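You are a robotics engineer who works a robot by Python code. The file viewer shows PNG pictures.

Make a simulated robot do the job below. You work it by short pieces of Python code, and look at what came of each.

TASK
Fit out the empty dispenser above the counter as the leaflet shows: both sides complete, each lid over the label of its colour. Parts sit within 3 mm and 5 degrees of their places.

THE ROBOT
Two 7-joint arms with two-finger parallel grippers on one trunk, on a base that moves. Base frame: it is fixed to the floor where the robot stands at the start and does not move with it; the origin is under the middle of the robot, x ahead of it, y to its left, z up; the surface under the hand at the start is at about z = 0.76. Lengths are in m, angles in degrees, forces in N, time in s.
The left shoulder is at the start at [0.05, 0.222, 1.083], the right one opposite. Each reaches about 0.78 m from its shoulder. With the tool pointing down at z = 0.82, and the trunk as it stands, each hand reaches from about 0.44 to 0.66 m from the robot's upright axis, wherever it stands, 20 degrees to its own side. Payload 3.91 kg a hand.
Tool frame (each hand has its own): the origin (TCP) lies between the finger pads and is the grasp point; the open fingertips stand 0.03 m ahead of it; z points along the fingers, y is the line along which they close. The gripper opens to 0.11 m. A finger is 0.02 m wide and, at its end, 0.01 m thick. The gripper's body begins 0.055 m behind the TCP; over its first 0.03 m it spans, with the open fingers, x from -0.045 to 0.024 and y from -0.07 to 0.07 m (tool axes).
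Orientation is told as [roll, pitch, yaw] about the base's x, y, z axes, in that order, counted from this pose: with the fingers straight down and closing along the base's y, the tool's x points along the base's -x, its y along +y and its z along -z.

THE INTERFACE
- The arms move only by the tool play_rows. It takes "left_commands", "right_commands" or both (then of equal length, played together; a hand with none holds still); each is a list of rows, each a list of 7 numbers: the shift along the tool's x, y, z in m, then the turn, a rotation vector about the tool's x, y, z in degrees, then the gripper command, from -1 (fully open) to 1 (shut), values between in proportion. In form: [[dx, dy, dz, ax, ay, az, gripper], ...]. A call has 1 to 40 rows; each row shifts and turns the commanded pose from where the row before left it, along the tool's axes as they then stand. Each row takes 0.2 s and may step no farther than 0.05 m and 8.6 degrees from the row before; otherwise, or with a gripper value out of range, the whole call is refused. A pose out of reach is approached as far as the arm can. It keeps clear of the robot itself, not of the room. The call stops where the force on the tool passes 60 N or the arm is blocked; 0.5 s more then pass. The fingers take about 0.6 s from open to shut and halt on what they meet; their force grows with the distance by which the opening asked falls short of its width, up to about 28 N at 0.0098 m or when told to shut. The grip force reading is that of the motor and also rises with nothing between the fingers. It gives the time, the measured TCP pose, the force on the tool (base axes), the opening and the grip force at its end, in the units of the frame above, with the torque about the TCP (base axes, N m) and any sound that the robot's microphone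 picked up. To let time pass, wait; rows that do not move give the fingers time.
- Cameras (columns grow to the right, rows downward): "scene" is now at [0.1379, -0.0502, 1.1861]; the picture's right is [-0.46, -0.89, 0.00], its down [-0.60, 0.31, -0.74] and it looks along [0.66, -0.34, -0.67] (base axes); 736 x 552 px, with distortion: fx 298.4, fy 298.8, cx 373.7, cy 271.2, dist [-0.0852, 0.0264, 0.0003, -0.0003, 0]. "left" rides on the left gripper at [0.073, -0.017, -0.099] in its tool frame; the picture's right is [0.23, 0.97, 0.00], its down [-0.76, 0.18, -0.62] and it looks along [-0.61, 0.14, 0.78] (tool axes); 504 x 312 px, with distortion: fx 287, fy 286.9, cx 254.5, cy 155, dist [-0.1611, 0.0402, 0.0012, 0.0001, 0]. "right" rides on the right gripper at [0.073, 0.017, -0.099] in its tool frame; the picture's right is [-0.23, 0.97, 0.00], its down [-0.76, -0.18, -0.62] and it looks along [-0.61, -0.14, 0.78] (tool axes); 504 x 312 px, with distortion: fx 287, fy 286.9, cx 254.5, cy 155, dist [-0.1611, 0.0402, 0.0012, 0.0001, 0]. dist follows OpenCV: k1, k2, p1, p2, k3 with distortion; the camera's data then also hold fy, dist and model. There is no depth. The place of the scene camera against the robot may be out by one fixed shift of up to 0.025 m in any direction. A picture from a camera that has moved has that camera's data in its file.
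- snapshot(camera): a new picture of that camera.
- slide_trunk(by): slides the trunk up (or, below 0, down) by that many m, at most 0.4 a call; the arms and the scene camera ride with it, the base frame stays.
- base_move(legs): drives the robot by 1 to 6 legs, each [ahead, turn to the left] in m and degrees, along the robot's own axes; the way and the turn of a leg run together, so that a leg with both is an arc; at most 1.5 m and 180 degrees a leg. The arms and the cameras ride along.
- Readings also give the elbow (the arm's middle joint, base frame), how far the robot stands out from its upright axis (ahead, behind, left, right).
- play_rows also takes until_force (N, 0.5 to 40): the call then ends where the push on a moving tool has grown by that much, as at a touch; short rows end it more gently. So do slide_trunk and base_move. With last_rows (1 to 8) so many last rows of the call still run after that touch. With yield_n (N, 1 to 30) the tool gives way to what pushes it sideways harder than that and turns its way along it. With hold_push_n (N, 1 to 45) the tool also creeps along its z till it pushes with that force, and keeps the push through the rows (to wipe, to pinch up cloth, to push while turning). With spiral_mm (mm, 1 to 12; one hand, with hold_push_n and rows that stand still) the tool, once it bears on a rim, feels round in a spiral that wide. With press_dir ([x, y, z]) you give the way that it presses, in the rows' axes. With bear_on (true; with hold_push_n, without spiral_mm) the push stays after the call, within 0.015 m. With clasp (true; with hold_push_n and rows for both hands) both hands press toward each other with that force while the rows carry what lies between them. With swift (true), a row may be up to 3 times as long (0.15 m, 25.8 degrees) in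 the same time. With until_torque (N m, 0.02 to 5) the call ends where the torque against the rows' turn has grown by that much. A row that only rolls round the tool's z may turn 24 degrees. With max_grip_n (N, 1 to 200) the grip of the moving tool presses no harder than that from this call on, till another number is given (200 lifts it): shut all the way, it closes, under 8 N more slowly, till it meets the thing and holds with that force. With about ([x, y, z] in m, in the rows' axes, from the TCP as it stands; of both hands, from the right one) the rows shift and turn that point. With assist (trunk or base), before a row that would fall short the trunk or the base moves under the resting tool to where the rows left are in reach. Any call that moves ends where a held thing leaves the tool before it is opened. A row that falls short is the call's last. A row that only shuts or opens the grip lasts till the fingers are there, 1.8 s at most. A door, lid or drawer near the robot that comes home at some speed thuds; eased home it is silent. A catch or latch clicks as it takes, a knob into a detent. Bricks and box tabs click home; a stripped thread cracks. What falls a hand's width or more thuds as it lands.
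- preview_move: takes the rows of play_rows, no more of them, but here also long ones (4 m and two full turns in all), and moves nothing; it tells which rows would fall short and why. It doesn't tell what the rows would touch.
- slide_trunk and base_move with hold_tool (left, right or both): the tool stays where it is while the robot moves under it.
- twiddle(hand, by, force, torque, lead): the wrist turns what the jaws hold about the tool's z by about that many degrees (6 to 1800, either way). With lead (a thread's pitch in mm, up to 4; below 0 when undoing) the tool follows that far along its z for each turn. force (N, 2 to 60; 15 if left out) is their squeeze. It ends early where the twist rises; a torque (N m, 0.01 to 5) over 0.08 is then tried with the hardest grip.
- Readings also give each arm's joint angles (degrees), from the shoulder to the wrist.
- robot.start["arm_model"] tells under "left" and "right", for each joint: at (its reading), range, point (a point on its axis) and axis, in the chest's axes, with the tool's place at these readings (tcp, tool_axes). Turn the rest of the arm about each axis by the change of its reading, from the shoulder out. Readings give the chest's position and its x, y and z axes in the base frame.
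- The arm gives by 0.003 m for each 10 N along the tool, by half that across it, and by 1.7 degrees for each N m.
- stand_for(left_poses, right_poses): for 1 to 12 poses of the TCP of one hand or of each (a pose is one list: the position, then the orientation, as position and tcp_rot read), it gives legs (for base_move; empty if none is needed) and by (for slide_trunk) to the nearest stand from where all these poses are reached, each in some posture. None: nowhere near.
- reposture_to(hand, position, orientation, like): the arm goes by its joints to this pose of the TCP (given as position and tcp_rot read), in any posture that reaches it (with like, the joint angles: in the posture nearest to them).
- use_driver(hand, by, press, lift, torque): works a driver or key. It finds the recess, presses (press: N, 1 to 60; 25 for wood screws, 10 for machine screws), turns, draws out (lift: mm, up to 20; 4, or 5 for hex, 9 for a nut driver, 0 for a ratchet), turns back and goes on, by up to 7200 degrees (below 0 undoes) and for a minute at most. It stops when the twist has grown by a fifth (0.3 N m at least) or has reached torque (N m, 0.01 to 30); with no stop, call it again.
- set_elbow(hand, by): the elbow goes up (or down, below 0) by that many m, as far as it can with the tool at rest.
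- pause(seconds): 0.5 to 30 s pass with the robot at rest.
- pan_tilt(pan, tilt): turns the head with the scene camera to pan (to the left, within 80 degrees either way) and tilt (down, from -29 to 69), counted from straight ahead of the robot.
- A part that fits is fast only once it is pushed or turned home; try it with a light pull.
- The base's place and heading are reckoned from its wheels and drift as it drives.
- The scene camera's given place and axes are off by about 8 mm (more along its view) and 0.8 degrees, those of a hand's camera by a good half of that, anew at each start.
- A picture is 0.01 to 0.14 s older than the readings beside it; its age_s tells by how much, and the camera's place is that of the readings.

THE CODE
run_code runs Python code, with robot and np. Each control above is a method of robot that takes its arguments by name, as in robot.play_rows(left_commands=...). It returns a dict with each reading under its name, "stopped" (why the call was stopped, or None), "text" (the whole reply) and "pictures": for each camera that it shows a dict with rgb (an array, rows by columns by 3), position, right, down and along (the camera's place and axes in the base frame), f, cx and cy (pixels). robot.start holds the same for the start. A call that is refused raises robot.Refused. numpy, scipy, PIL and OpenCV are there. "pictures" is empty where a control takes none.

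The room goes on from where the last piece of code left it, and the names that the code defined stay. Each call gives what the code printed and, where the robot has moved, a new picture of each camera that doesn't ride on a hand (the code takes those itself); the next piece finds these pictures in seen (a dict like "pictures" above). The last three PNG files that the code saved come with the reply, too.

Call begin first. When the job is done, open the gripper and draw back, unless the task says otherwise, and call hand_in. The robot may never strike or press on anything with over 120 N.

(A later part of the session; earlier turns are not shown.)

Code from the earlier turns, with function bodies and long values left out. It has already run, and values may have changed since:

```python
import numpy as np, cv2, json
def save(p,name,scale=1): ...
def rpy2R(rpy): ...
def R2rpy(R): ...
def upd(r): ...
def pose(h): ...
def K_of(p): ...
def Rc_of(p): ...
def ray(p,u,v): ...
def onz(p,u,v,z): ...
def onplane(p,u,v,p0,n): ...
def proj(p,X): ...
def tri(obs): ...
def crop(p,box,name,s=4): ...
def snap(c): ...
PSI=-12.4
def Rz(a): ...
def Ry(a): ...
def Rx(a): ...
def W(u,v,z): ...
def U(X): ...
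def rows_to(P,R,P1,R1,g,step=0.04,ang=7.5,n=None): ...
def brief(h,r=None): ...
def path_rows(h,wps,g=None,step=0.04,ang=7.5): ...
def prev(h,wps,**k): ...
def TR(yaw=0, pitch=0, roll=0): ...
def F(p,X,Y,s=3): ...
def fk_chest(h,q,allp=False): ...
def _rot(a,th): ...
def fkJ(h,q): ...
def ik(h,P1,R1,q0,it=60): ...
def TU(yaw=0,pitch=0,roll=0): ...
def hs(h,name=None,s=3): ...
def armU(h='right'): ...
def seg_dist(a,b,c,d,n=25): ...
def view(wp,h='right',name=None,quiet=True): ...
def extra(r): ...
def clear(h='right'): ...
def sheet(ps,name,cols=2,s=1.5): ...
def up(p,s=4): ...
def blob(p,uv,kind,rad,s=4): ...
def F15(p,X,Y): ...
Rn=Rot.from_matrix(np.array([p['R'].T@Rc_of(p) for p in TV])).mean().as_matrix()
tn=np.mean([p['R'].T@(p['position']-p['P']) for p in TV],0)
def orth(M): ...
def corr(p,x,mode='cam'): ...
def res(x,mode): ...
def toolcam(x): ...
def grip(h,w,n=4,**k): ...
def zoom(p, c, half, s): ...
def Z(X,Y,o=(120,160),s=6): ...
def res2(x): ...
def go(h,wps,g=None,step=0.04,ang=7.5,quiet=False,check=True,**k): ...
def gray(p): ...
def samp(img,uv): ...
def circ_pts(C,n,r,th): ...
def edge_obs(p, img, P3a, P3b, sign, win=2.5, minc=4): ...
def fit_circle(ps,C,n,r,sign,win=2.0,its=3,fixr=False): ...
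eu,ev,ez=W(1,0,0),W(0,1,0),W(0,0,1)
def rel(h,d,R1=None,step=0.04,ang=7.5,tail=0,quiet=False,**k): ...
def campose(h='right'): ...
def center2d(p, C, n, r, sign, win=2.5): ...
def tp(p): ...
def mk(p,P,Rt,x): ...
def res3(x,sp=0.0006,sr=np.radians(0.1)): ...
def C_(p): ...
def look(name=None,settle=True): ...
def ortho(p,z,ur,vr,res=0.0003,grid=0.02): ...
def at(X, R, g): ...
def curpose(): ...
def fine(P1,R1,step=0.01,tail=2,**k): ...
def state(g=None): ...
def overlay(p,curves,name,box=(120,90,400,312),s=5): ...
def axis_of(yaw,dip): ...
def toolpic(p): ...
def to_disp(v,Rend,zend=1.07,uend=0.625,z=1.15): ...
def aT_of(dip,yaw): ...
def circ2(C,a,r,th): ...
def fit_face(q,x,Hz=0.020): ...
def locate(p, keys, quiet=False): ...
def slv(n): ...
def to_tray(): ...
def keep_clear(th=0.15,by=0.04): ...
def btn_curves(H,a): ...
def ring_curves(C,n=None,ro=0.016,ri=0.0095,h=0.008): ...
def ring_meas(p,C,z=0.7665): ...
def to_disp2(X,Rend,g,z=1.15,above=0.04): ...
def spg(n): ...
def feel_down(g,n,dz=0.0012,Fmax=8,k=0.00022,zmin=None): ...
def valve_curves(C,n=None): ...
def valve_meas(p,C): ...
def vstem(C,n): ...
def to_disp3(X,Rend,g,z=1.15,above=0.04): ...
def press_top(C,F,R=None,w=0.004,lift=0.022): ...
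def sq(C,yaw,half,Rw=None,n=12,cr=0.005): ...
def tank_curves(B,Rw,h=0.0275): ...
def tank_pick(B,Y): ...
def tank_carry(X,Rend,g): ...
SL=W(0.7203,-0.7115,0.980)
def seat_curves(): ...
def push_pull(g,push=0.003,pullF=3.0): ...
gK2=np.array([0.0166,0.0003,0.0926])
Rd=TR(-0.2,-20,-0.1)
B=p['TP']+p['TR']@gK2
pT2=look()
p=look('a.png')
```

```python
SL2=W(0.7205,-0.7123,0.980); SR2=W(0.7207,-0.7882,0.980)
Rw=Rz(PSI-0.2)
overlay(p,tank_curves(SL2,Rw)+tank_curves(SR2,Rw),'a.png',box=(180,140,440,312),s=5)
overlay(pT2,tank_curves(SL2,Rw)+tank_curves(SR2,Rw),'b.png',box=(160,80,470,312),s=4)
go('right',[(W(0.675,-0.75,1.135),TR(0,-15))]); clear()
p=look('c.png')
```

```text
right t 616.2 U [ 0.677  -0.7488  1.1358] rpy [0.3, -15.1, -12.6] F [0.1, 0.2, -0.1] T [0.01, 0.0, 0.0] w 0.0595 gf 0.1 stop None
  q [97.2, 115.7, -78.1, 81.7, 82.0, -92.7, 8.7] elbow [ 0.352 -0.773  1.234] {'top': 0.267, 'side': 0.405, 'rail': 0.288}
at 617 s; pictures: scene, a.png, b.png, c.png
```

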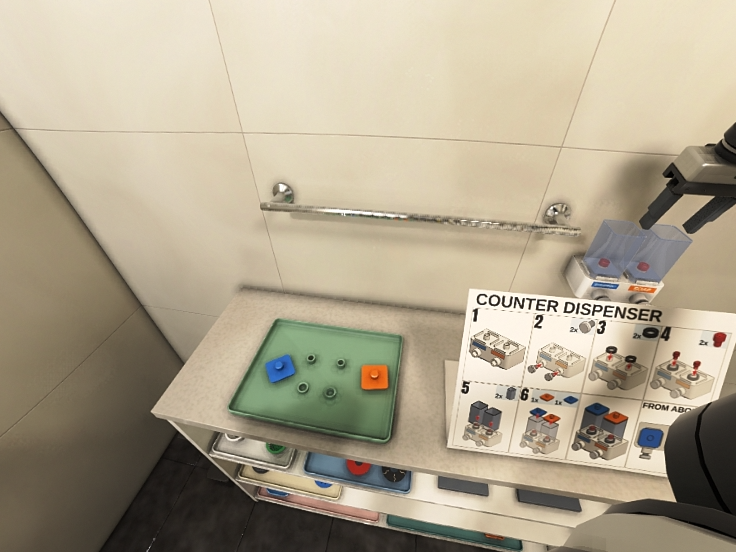

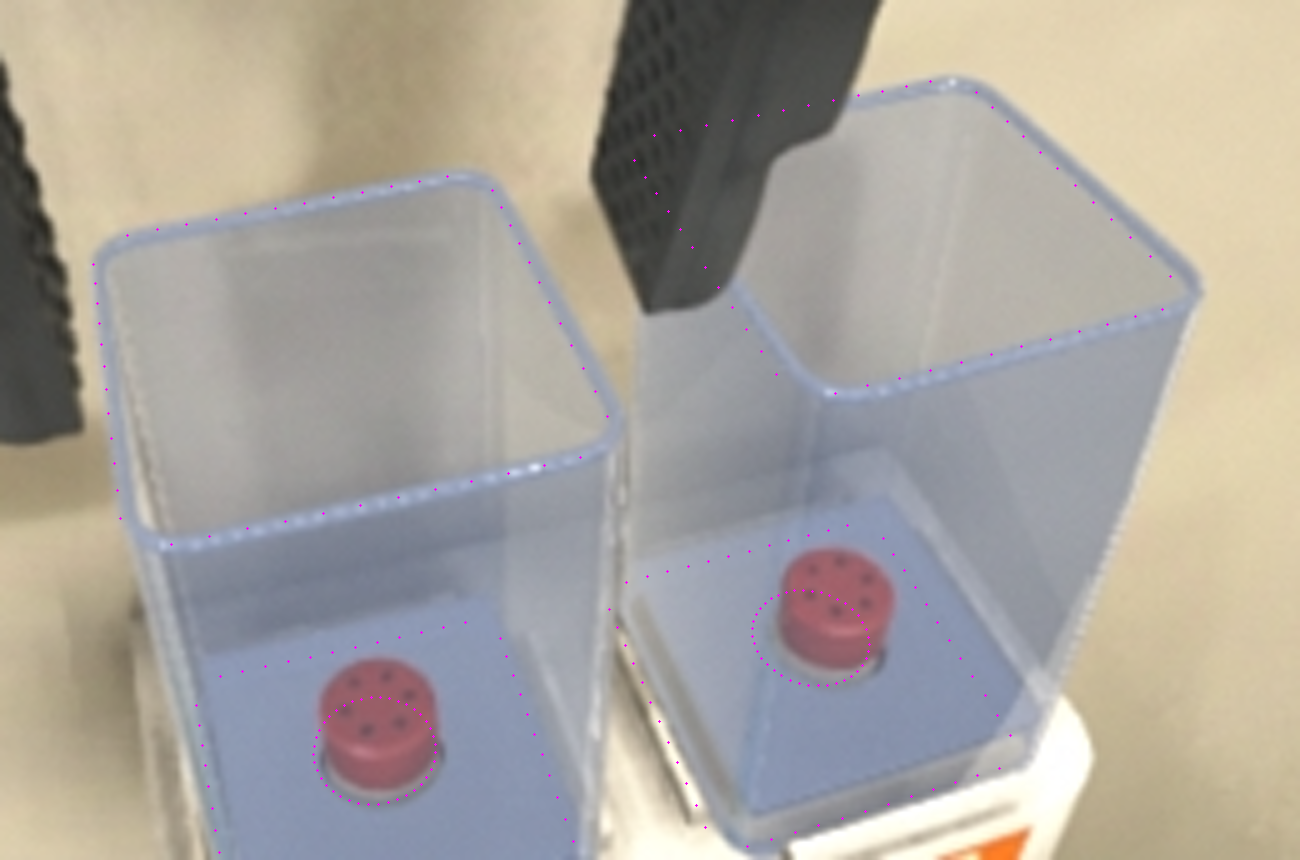

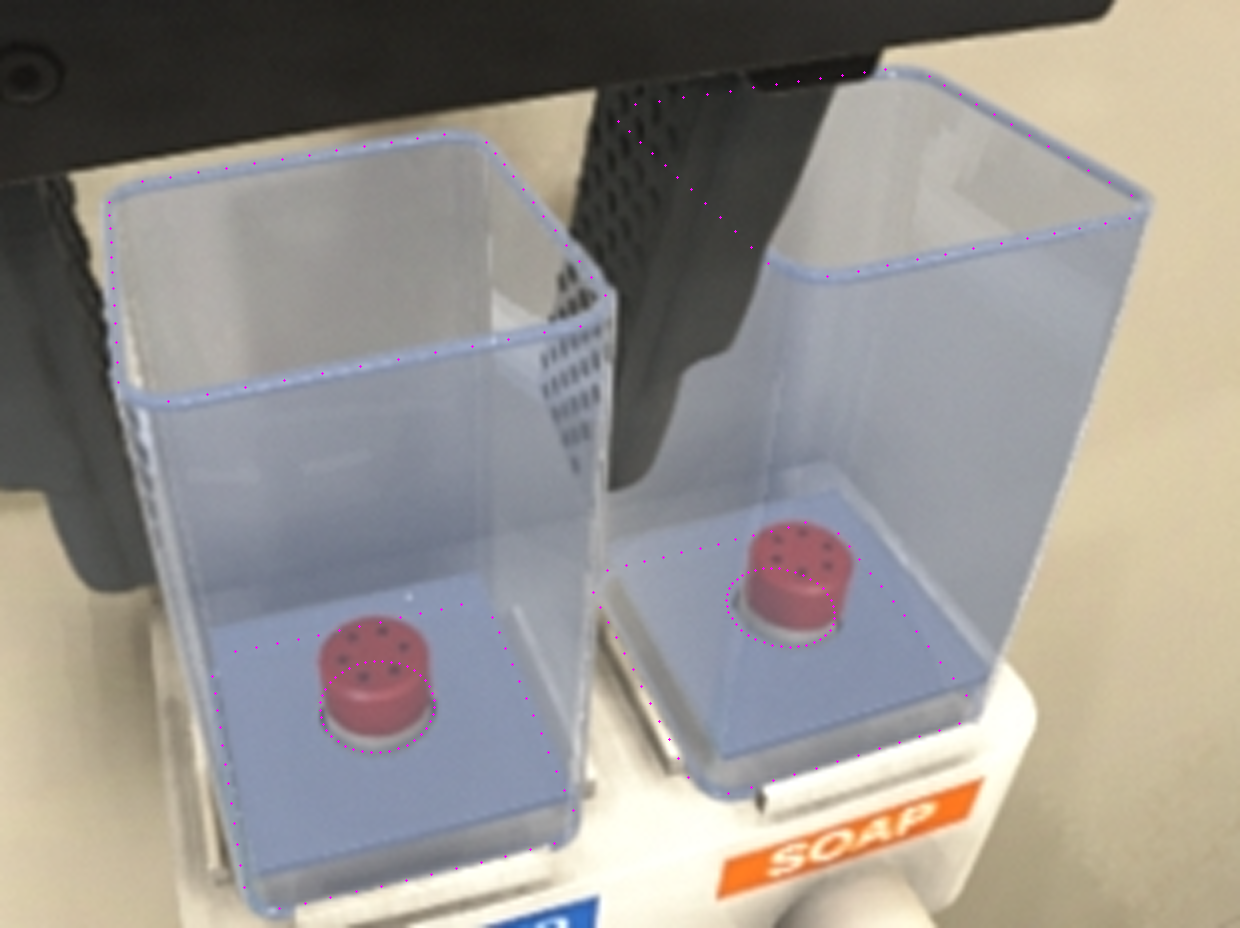

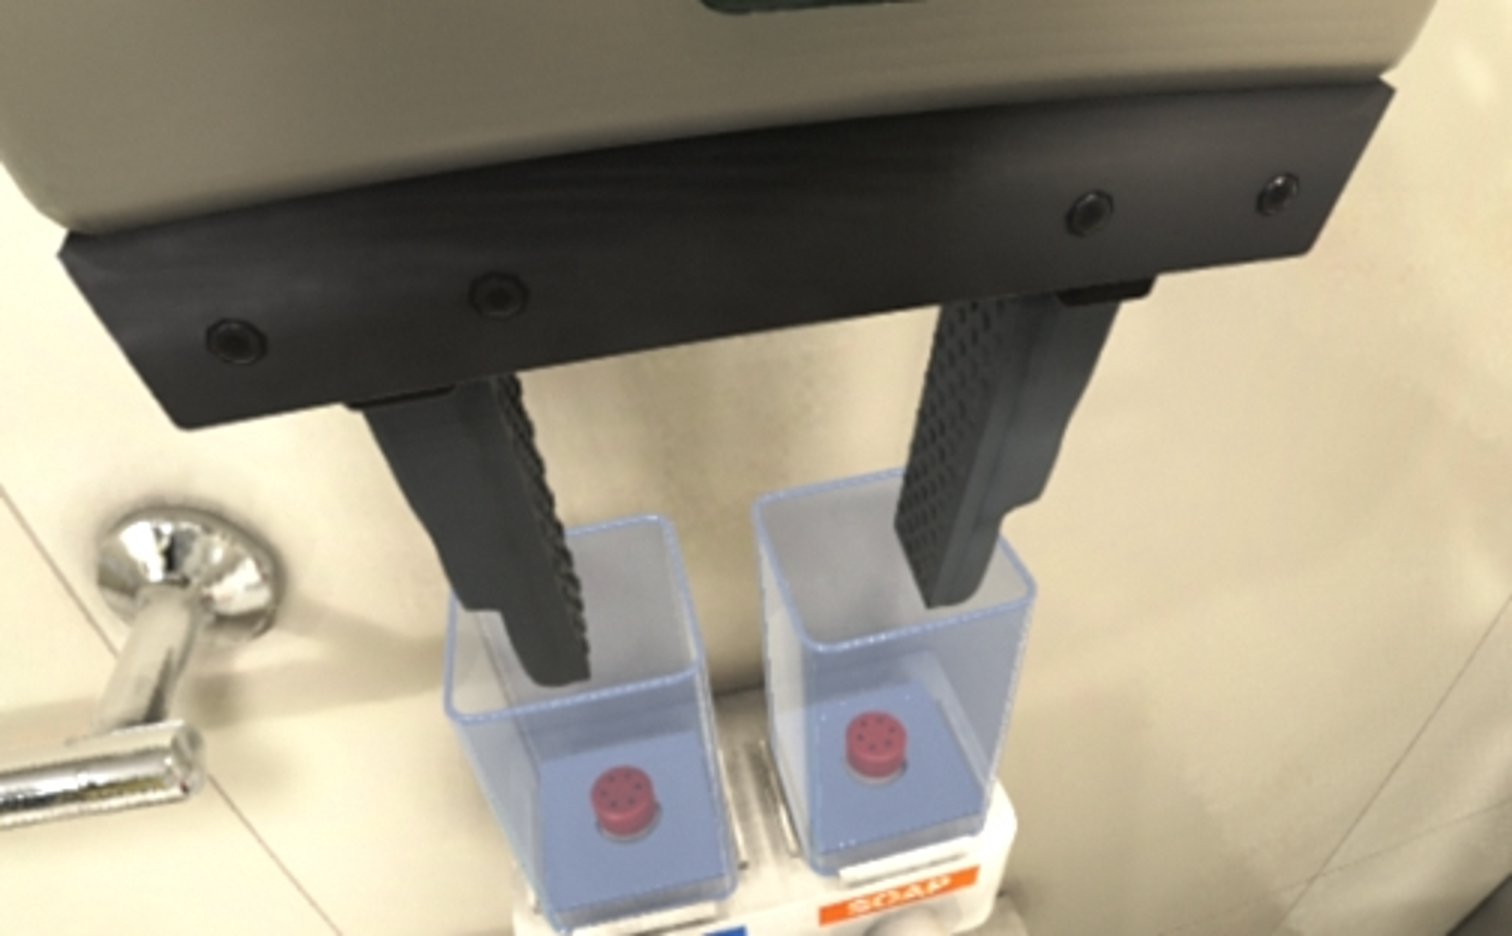

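```python
tp=toolpic(p)
def ray(p,X,Y):
    u=503-((X+.5)/3-.5); v=311-((Y+.5)/3-.5)
    K=np.array([[p['f'],0,p['cx']],[0,p['fy'],p['cy']],[0,0,1]])
    x=cv2.undistortPoints(np.array([[[u,v]]],float),K,np.array(p['dist'],float))[0,0]
    d=Rc_of(p)@np.array([x[0],x[1],1.]); return np.array(p['position']),d
for nm,(X,Y) in dict(tip_in=(590,678),tip_out=(532,683),step_in=(500,610),step_out=(468,608),mid=(437,535),top=(372,408),Rtip_in=(930,606),Rtip_out=(975,595),Rstep_in=(1003,515),Rstep_out=(1040,498),Rmid=(1066,420),Rtop=(1118,308)).items():
    o,d=ray(tp,X,Y)
    print(nm,[np.round(o+d*(x0-o[0])/d[0],4) for x0 in (0.010,)])
overlay(p,tank_curves(SL2,Rw)+tank_curves(SR2,Rw),'a.png',box=(135,145,360,312),s=6)
```

```text
tip_in [array([0.01  , 0.0306, 0.0261])]
tip_out [array([0.01  , 0.0402, 0.0238])]
step_in [array([ 0.01  ,  0.0396, -0.0012])]
step_out [array([ 0.01  ,  0.0438, -0.0033])]
mid [array([ 0.01  ,  0.0429, -0.0217])]
top [array([ 0.01  ,  0.0431, -0.0455])]
Rtip_in [array([ 0.01  , -0.0307,  0.0253])]
Rtip_out [array([ 0.01  , -0.0394,  0.0249])]
Rstep_in [array([ 0.01  , -0.0385, -0.0005])]
Rstep_out [array([ 0.01  , -0.0442, -0.0032])]
Rmid [array([ 0.01  , -0.0429, -0.0219])]
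Rtop [array([ 0.01  , -0.0438, -0.0424])]
at 617 s; pictures: a.png
```

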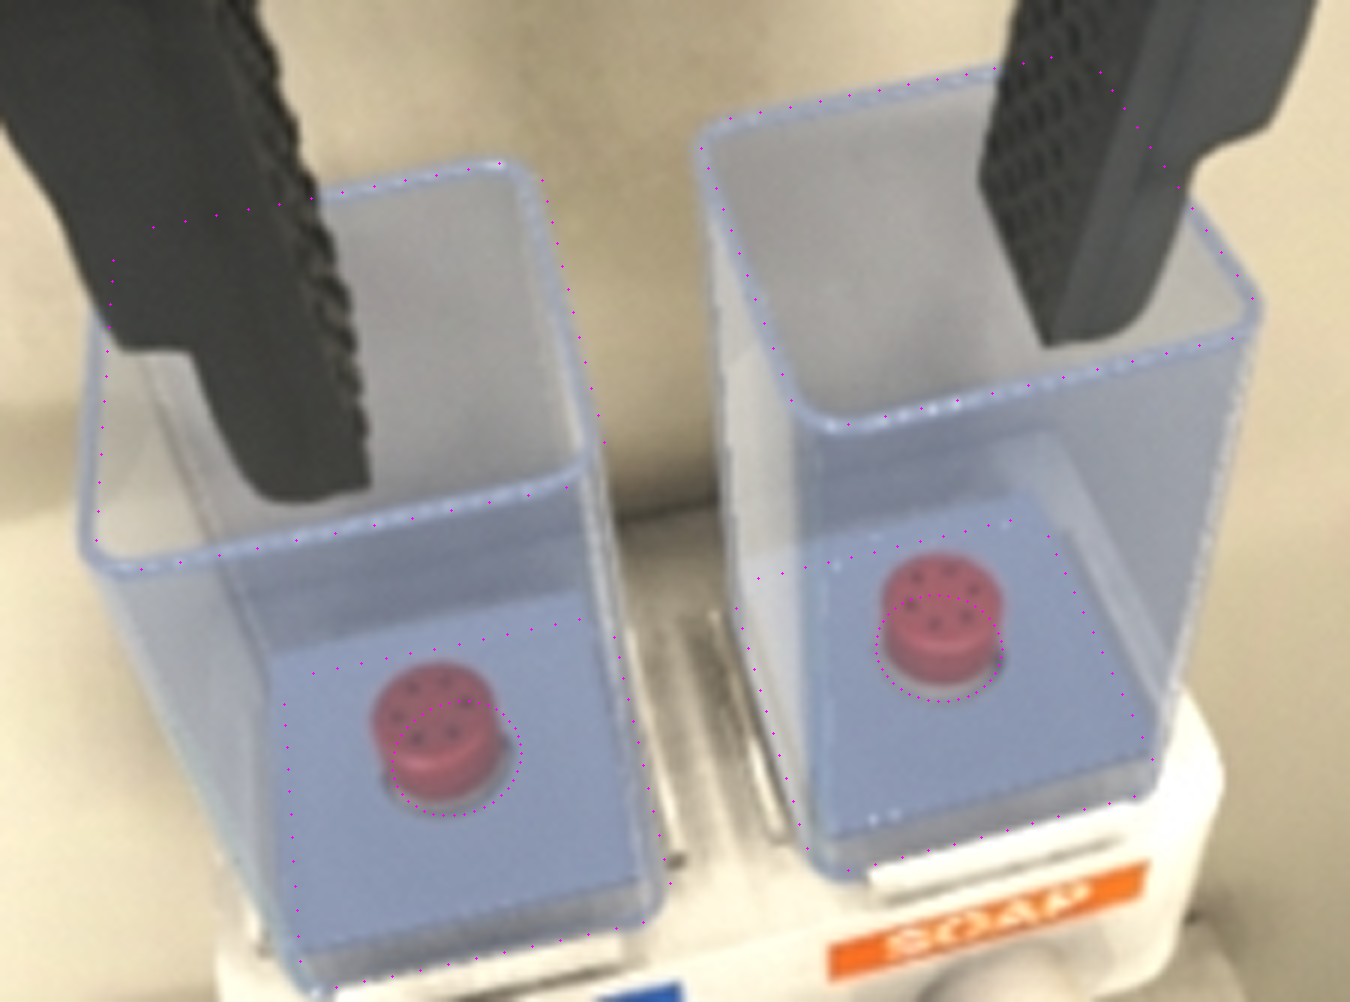

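```python
def ray(p,u,v):
    K=np.array([[p['f'],0,p['cx']],[0,p['fy'],p['cy']],[0,0,1]])
    x=cv2.undistortPoints(np.array([[[u,v]]],float),K,np.array(p['dist'],float))[0,0]
    d=Rc_of(p)@np.array([x[0],x[1],1.]); return np.array(p['position']),d/np.linalg.norm(d)
gP=np.array([0,0,0.020])
grip('right',0.064,n=3)
Xg=SR2+ez*0.088+W(-0.001,-0.0005,0)
go('right',[(at(Xg+ez*0.04,Rd,gP),Rd)],step=0.02)
fine(at(Xg+ez*0.028,Rd,gP),Rd,step=0.004,tail=2)
p=look('a.png'); state(gP)
fine(at(Xg,Rd,gP),Rd,step=0.003,tail=1,until_force=3); state(gP)
p=look('b.png'); state(gP)
```

```text
right t 618.5 U [ 0.7109 -0.7891  1.1269] rpy [-0.6, -19.7, -12.3] F [-0.1, 0.9, 0.0] T [0.0, 0.01, 0.01] w 0.0635 gf 0.1 stop None
Traceback (most recent call last):
  File "code104", line 10, in <module>
    p=look('a.png'); state(gP)
  File "code38", line 10, in look
    return C_(hs('right',name))
  File "code38", line 7, in C_
    P,Rt=tp(p); return mk(p,(P+p['P'])/2,orth(Rt*0.7+p['R']*0.3),XC)
         ~~^^^
TypeError: 'dict' object is not callable
at 620 s; pictures: scene, a.png
```

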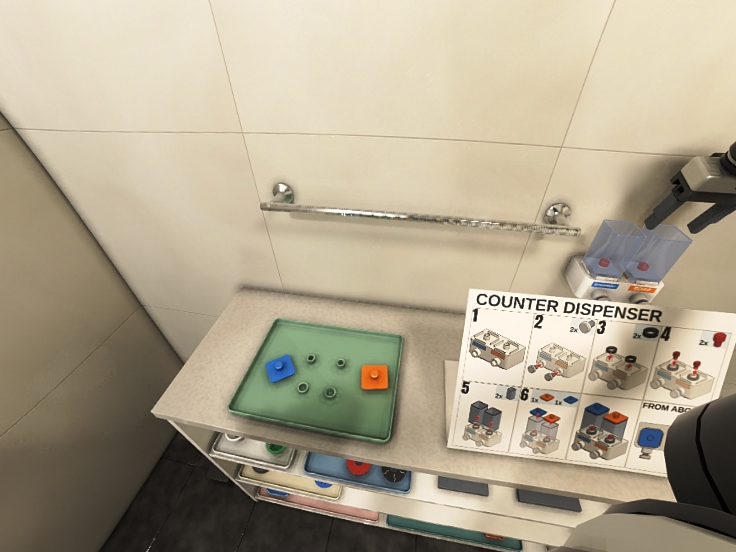

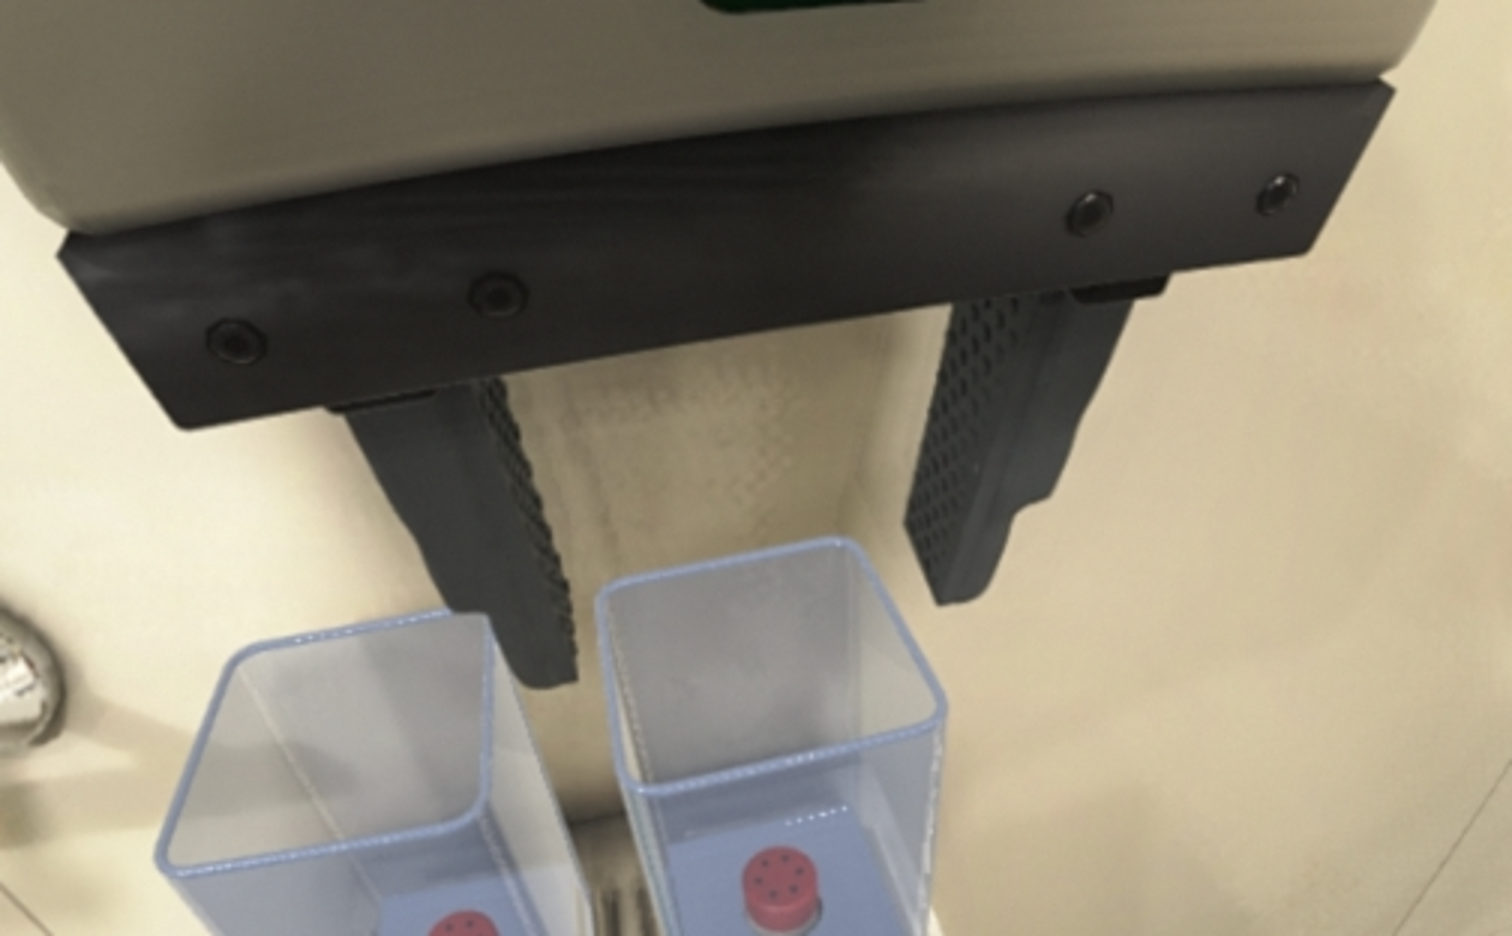

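```python
import re
def ray(p,u,v):
    x=cv2.undistortPointsIter(np.array([[[u,v]]],float),K_of(p),np.array(p['dist'],float),None,None,(cv2.TERM_CRITERIA_COUNT|cv2.TERM_CRITERIA_EPS,100,1e-9))[0,0]
    d=Rc_of(p)@np.array([x[0],x[1],1.]); return np.array(p['position'],float), d/np.linalg.norm(d)
def tp(p):
    Rt=orth(Rc_of(p))@Rn.T; return np.array(p['position'])-Rt@tn,Rt
p=look(); state(gP)
fine(at(Xg,Rd,gP),Rd,step=0.003,tail=1,until_force=3); state(gP)
p=look('b.png'); state(gP)
overlay(p,tank_curves(SL2,Rw)+tank_curves(SR2,Rw),'a.png',box=(40,110,340,312),s=5)
```

```text
TCP [ 0.7137 -0.7892  1.1151] pt [ 0.7206 -0.7892  1.0963] rpy [  0.1 -20.1  -0.1] F [-0.   0.2  0.3] T [ 0.02 -0.02 -0.03] w 0.0635 gf 0.0
  TCP [ 0.7122 -0.7877  1.0872] pt [ 0.7191 -0.7877  1.0684] rpy [  0.  -20.2  -0.1] F [ 0.3 -1.  -0.2] T [0.01 0.   0.  ] w 0.0635 gf 0.1
  TCP [ 0.7122 -0.7877  1.0874] pt [ 0.7191 -0.7877  1.0686] rpy [  0.  -20.2  -0.1] F [ 0.2 -0.5  0.2] T [-0.01 -0.02  0.01] w 0.0635 gf 0.1
at 624 s; pictures: scene, b.png, a.png
```

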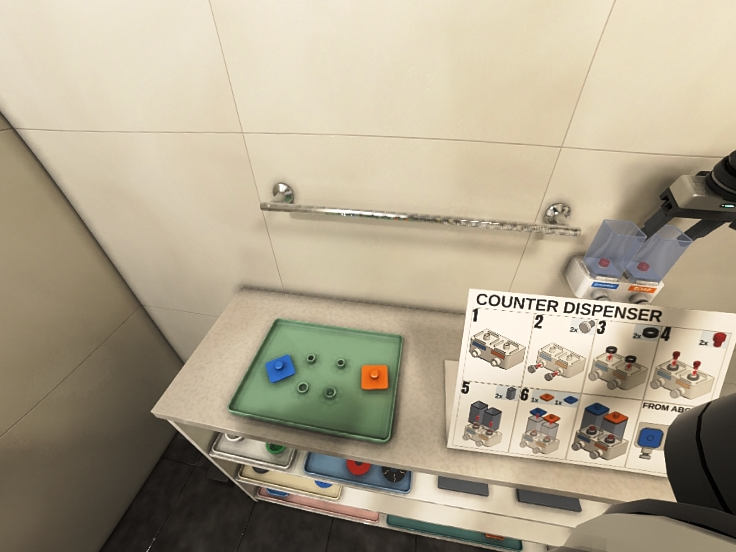

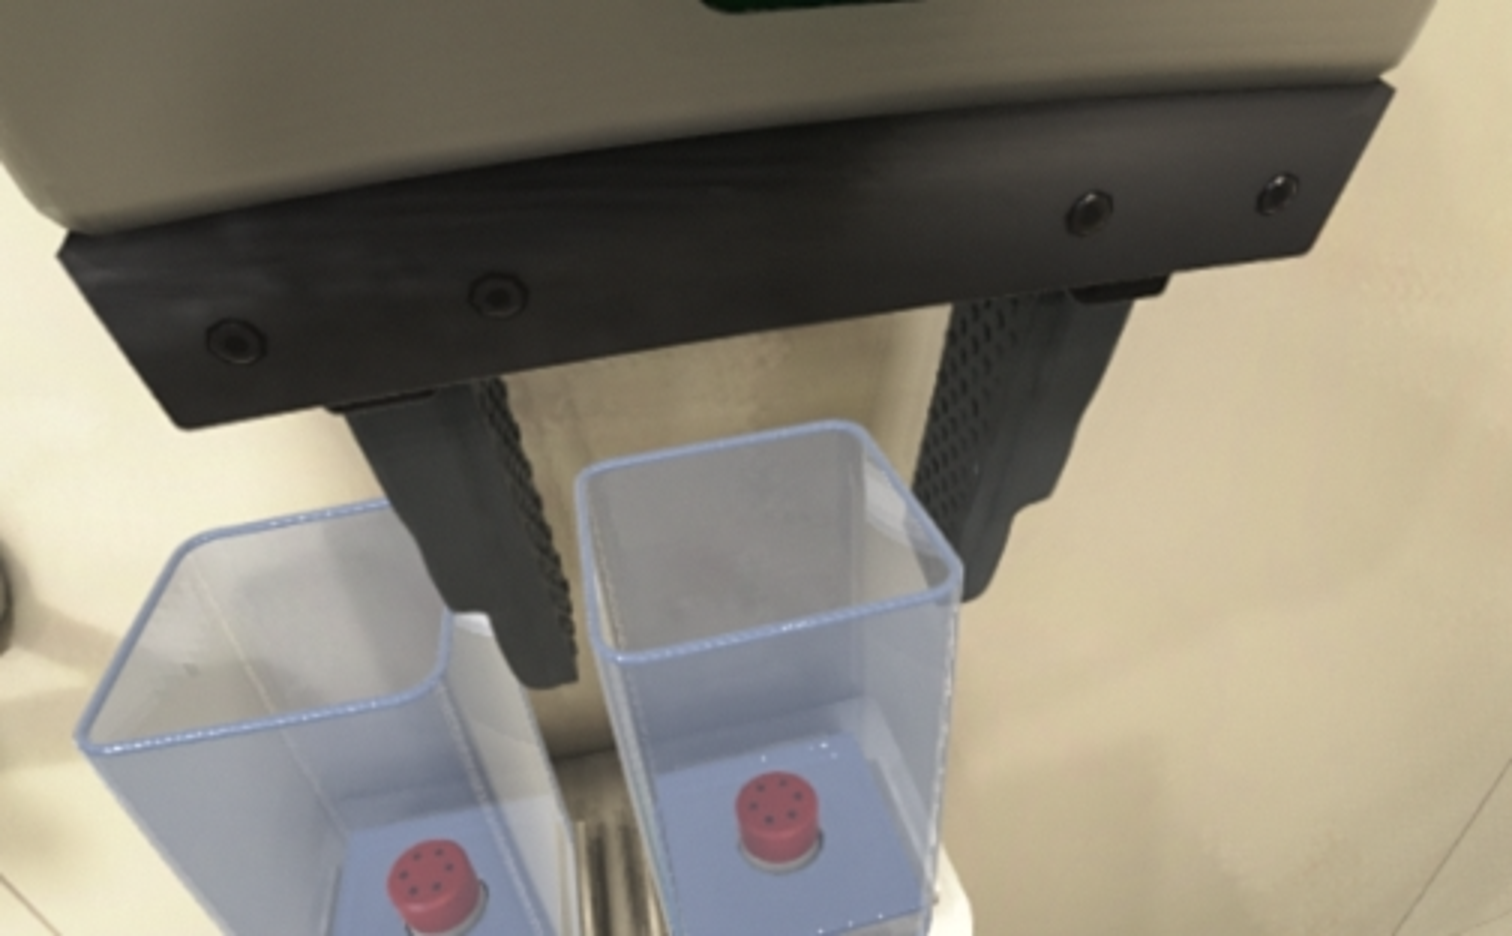

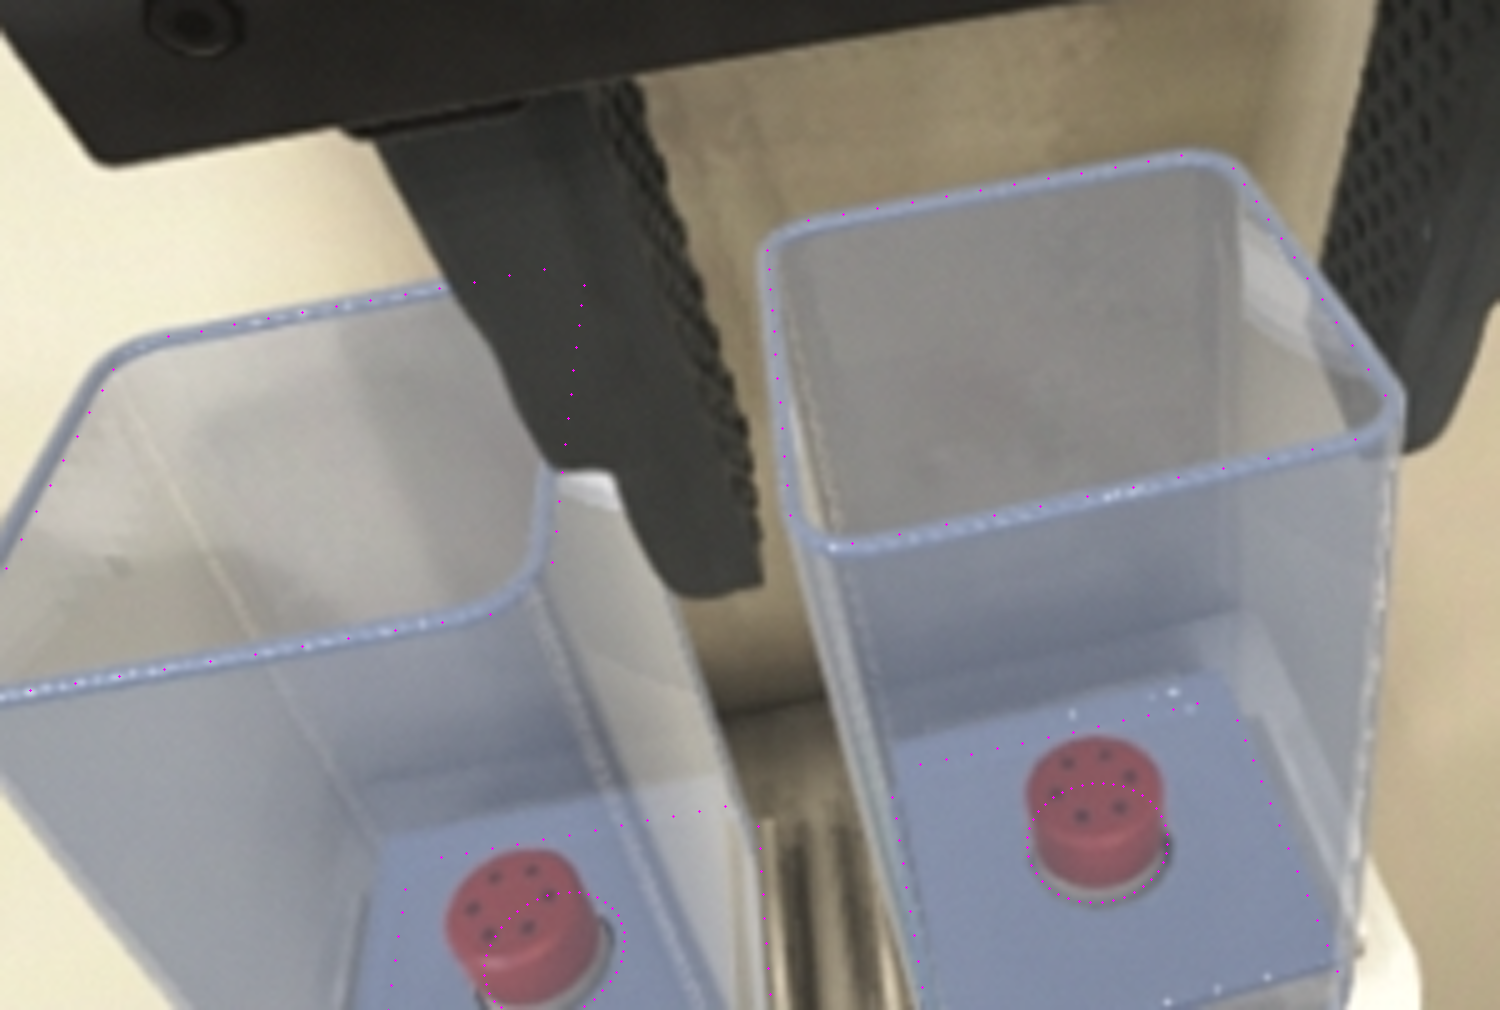

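```python
grip('right',0.0,n=1,max_grip_n=20); state(gP)
for i in range(4):
    r=rel('right',[0,0,0.001],tail=3,quiet=True); state(gP)
    if r['right_wrist_force'][2]<-3: break
p=look('a.png')
```

```text
['heard: snap']
  TCP [ 0.7132 -0.7872  1.0869] pt [ 0.72   -0.7872  1.0681] rpy [  0.1 -19.8  -0.1] F [ 0.6 -0.2  0.6] T [-0.02 -0.02  0.  ] w 0.0553 gf 17.2
  TCP [ 0.7132 -0.7872  1.0869] pt [ 0.72   -0.7872  1.0681] rpy [  0.1 -19.8  -0.1] F [ 0.6 -1.3 -0.3] T [ 0.01 -0.02  0.02] w 0.0553 gf 16.6
  TCP [ 0.7132 -0.7873  1.0869] pt [ 0.72   -0.7873  1.0681] rpy [  0.1 -19.8  -0.1] F [-0.9  0.2 -3.6] T [ 0.   -0.01  0.03] w 0.0553 gf 16.5
at 627 s; pictures: scene, a.png
```

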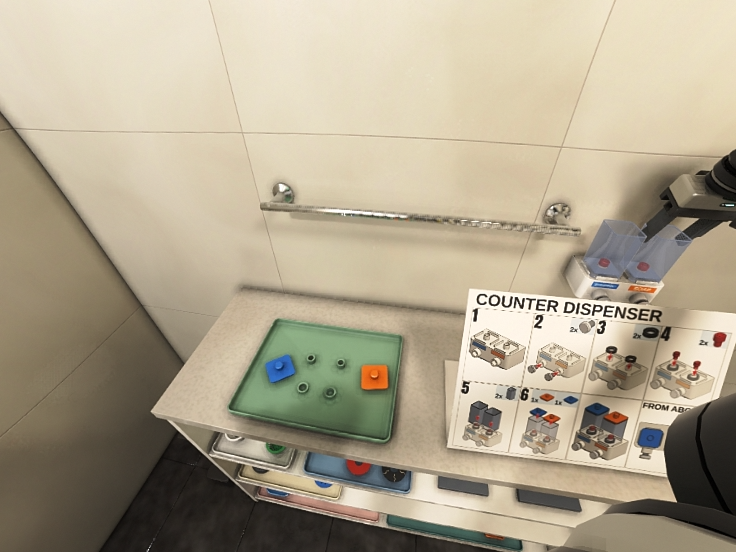

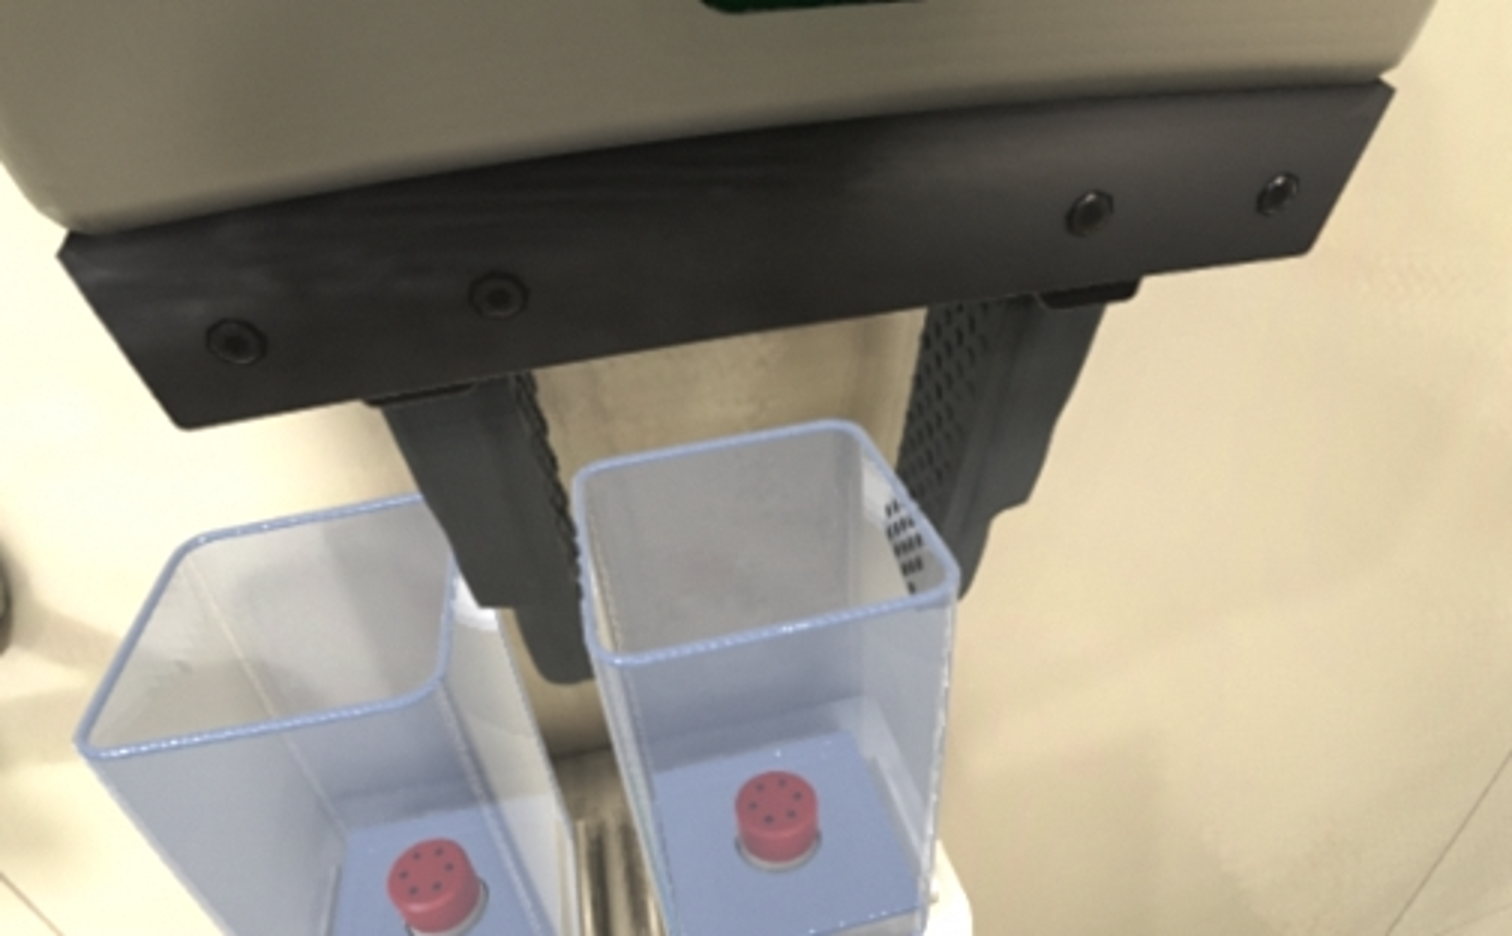

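```python
rel('right',[0,0,-0.0035],step=0.001,tail=3,quiet=True); state(gP)
rel('right',[0,0,0.0015],step=0.001,tail=3,quiet=True); state(gP)
pR=look(); state(gP)
grip('right',0.061,n=4); state(gP)
rel('right',W(0,0,0.036),step=0.005,until_force=4,quiet=True); state(gP)
XgL=W(0.7195,-0.7112,1.068)
go('right',[(at(XgL+ez*0.036,Rd,gP),Rd)],step=0.02,quiet=True)
grip('right',0.064,n=3)
fine(at(XgL+ez*0.028,Rd,gP),Rd,step=0.004,tail=2); state(gP)
fine(at(XgL,Rd,gP),Rd,step=0.003,tail=1,until_force=3); state(gP)
p=look('b.png'); state(gP)
overlay(p,tank_curves(W(0.7203,-0.7112,0.98),Rw)+tank_curves(W(0.7203,-0.7875,0.98),Rw),'a.png',box=(170,110,450,312),s=5)
```

```text
TCP [ 0.7131 -0.7872  1.0869] pt [ 0.7199 -0.7872  1.0681] rpy [  0.1 -19.8  -0.1] F [ 0.9 -3.3  4.8] T [-0.    0.11  0.02] w 0.0553 gf 17.0
  TCP [ 0.7131 -0.7872  1.0869] pt [ 0.7199 -0.7872  1.0681] rpy [  0.1 -19.8  -0.1] F [ 1.  -3.4  4.5] T [-0.01  0.12  0.05] w 0.0553 gf 16.6
  TCP [ 0.7131 -0.7872  1.0869] pt [ 0.7199 -0.7872  1.0681] rpy [  0.1 -19.8  -0.1] F [ 1.9 -3.9  4. ] T [0.02 0.11 0.03] w 0.0553 gf 17.1
  TCP [ 0.7129 -0.7882  1.0926] pt [ 0.7197 -0.7881  1.0738] rpy [  0.2 -19.8  -0.2] F [-0.2  0.2 -1. ] T [ 0.   -0.01  0.02] w 0.0617 gf 0.1
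  TCP [ 0.7124 -0.787   1.1213] pt [ 0.7192 -0.787   1.1025] rpy [  0.1 -19.7  -0.2] F [-0.   1.1 -0.8] T [0.01 0.   0.  ] w 0.0617 gf 0.0
  TCP [ 0.7115 -0.7111  1.1144] pt [ 0.7182 -0.7111  1.0955] rpy [  0.2 -19.8  -0.1] F [-0.4  0.1 -0.8] T [0.02 0.01 0.02] w 0.0636 gf 0.0
  TCP [ 0.7128 -0.7107  1.0884] pt [ 0.7196 -0.7109  1.0696] rpy [ -0.4 -20.    0.1] F [-0.3 -0.7  1.2] T [-0.03  0.    0.01] w 0.0636 gf 0.1
  TCP [ 0.7127 -0.7108  1.0884] pt [ 0.7196 -0.7109  1.0696] rpy [ -0.4 -20.    0.1] F [-0.2 -0.  -1.2] T [-0.02 -0.   -0.01] w 0.0636 gf 0.0
at 641 s; pictures: scene, b.png, a.png
```

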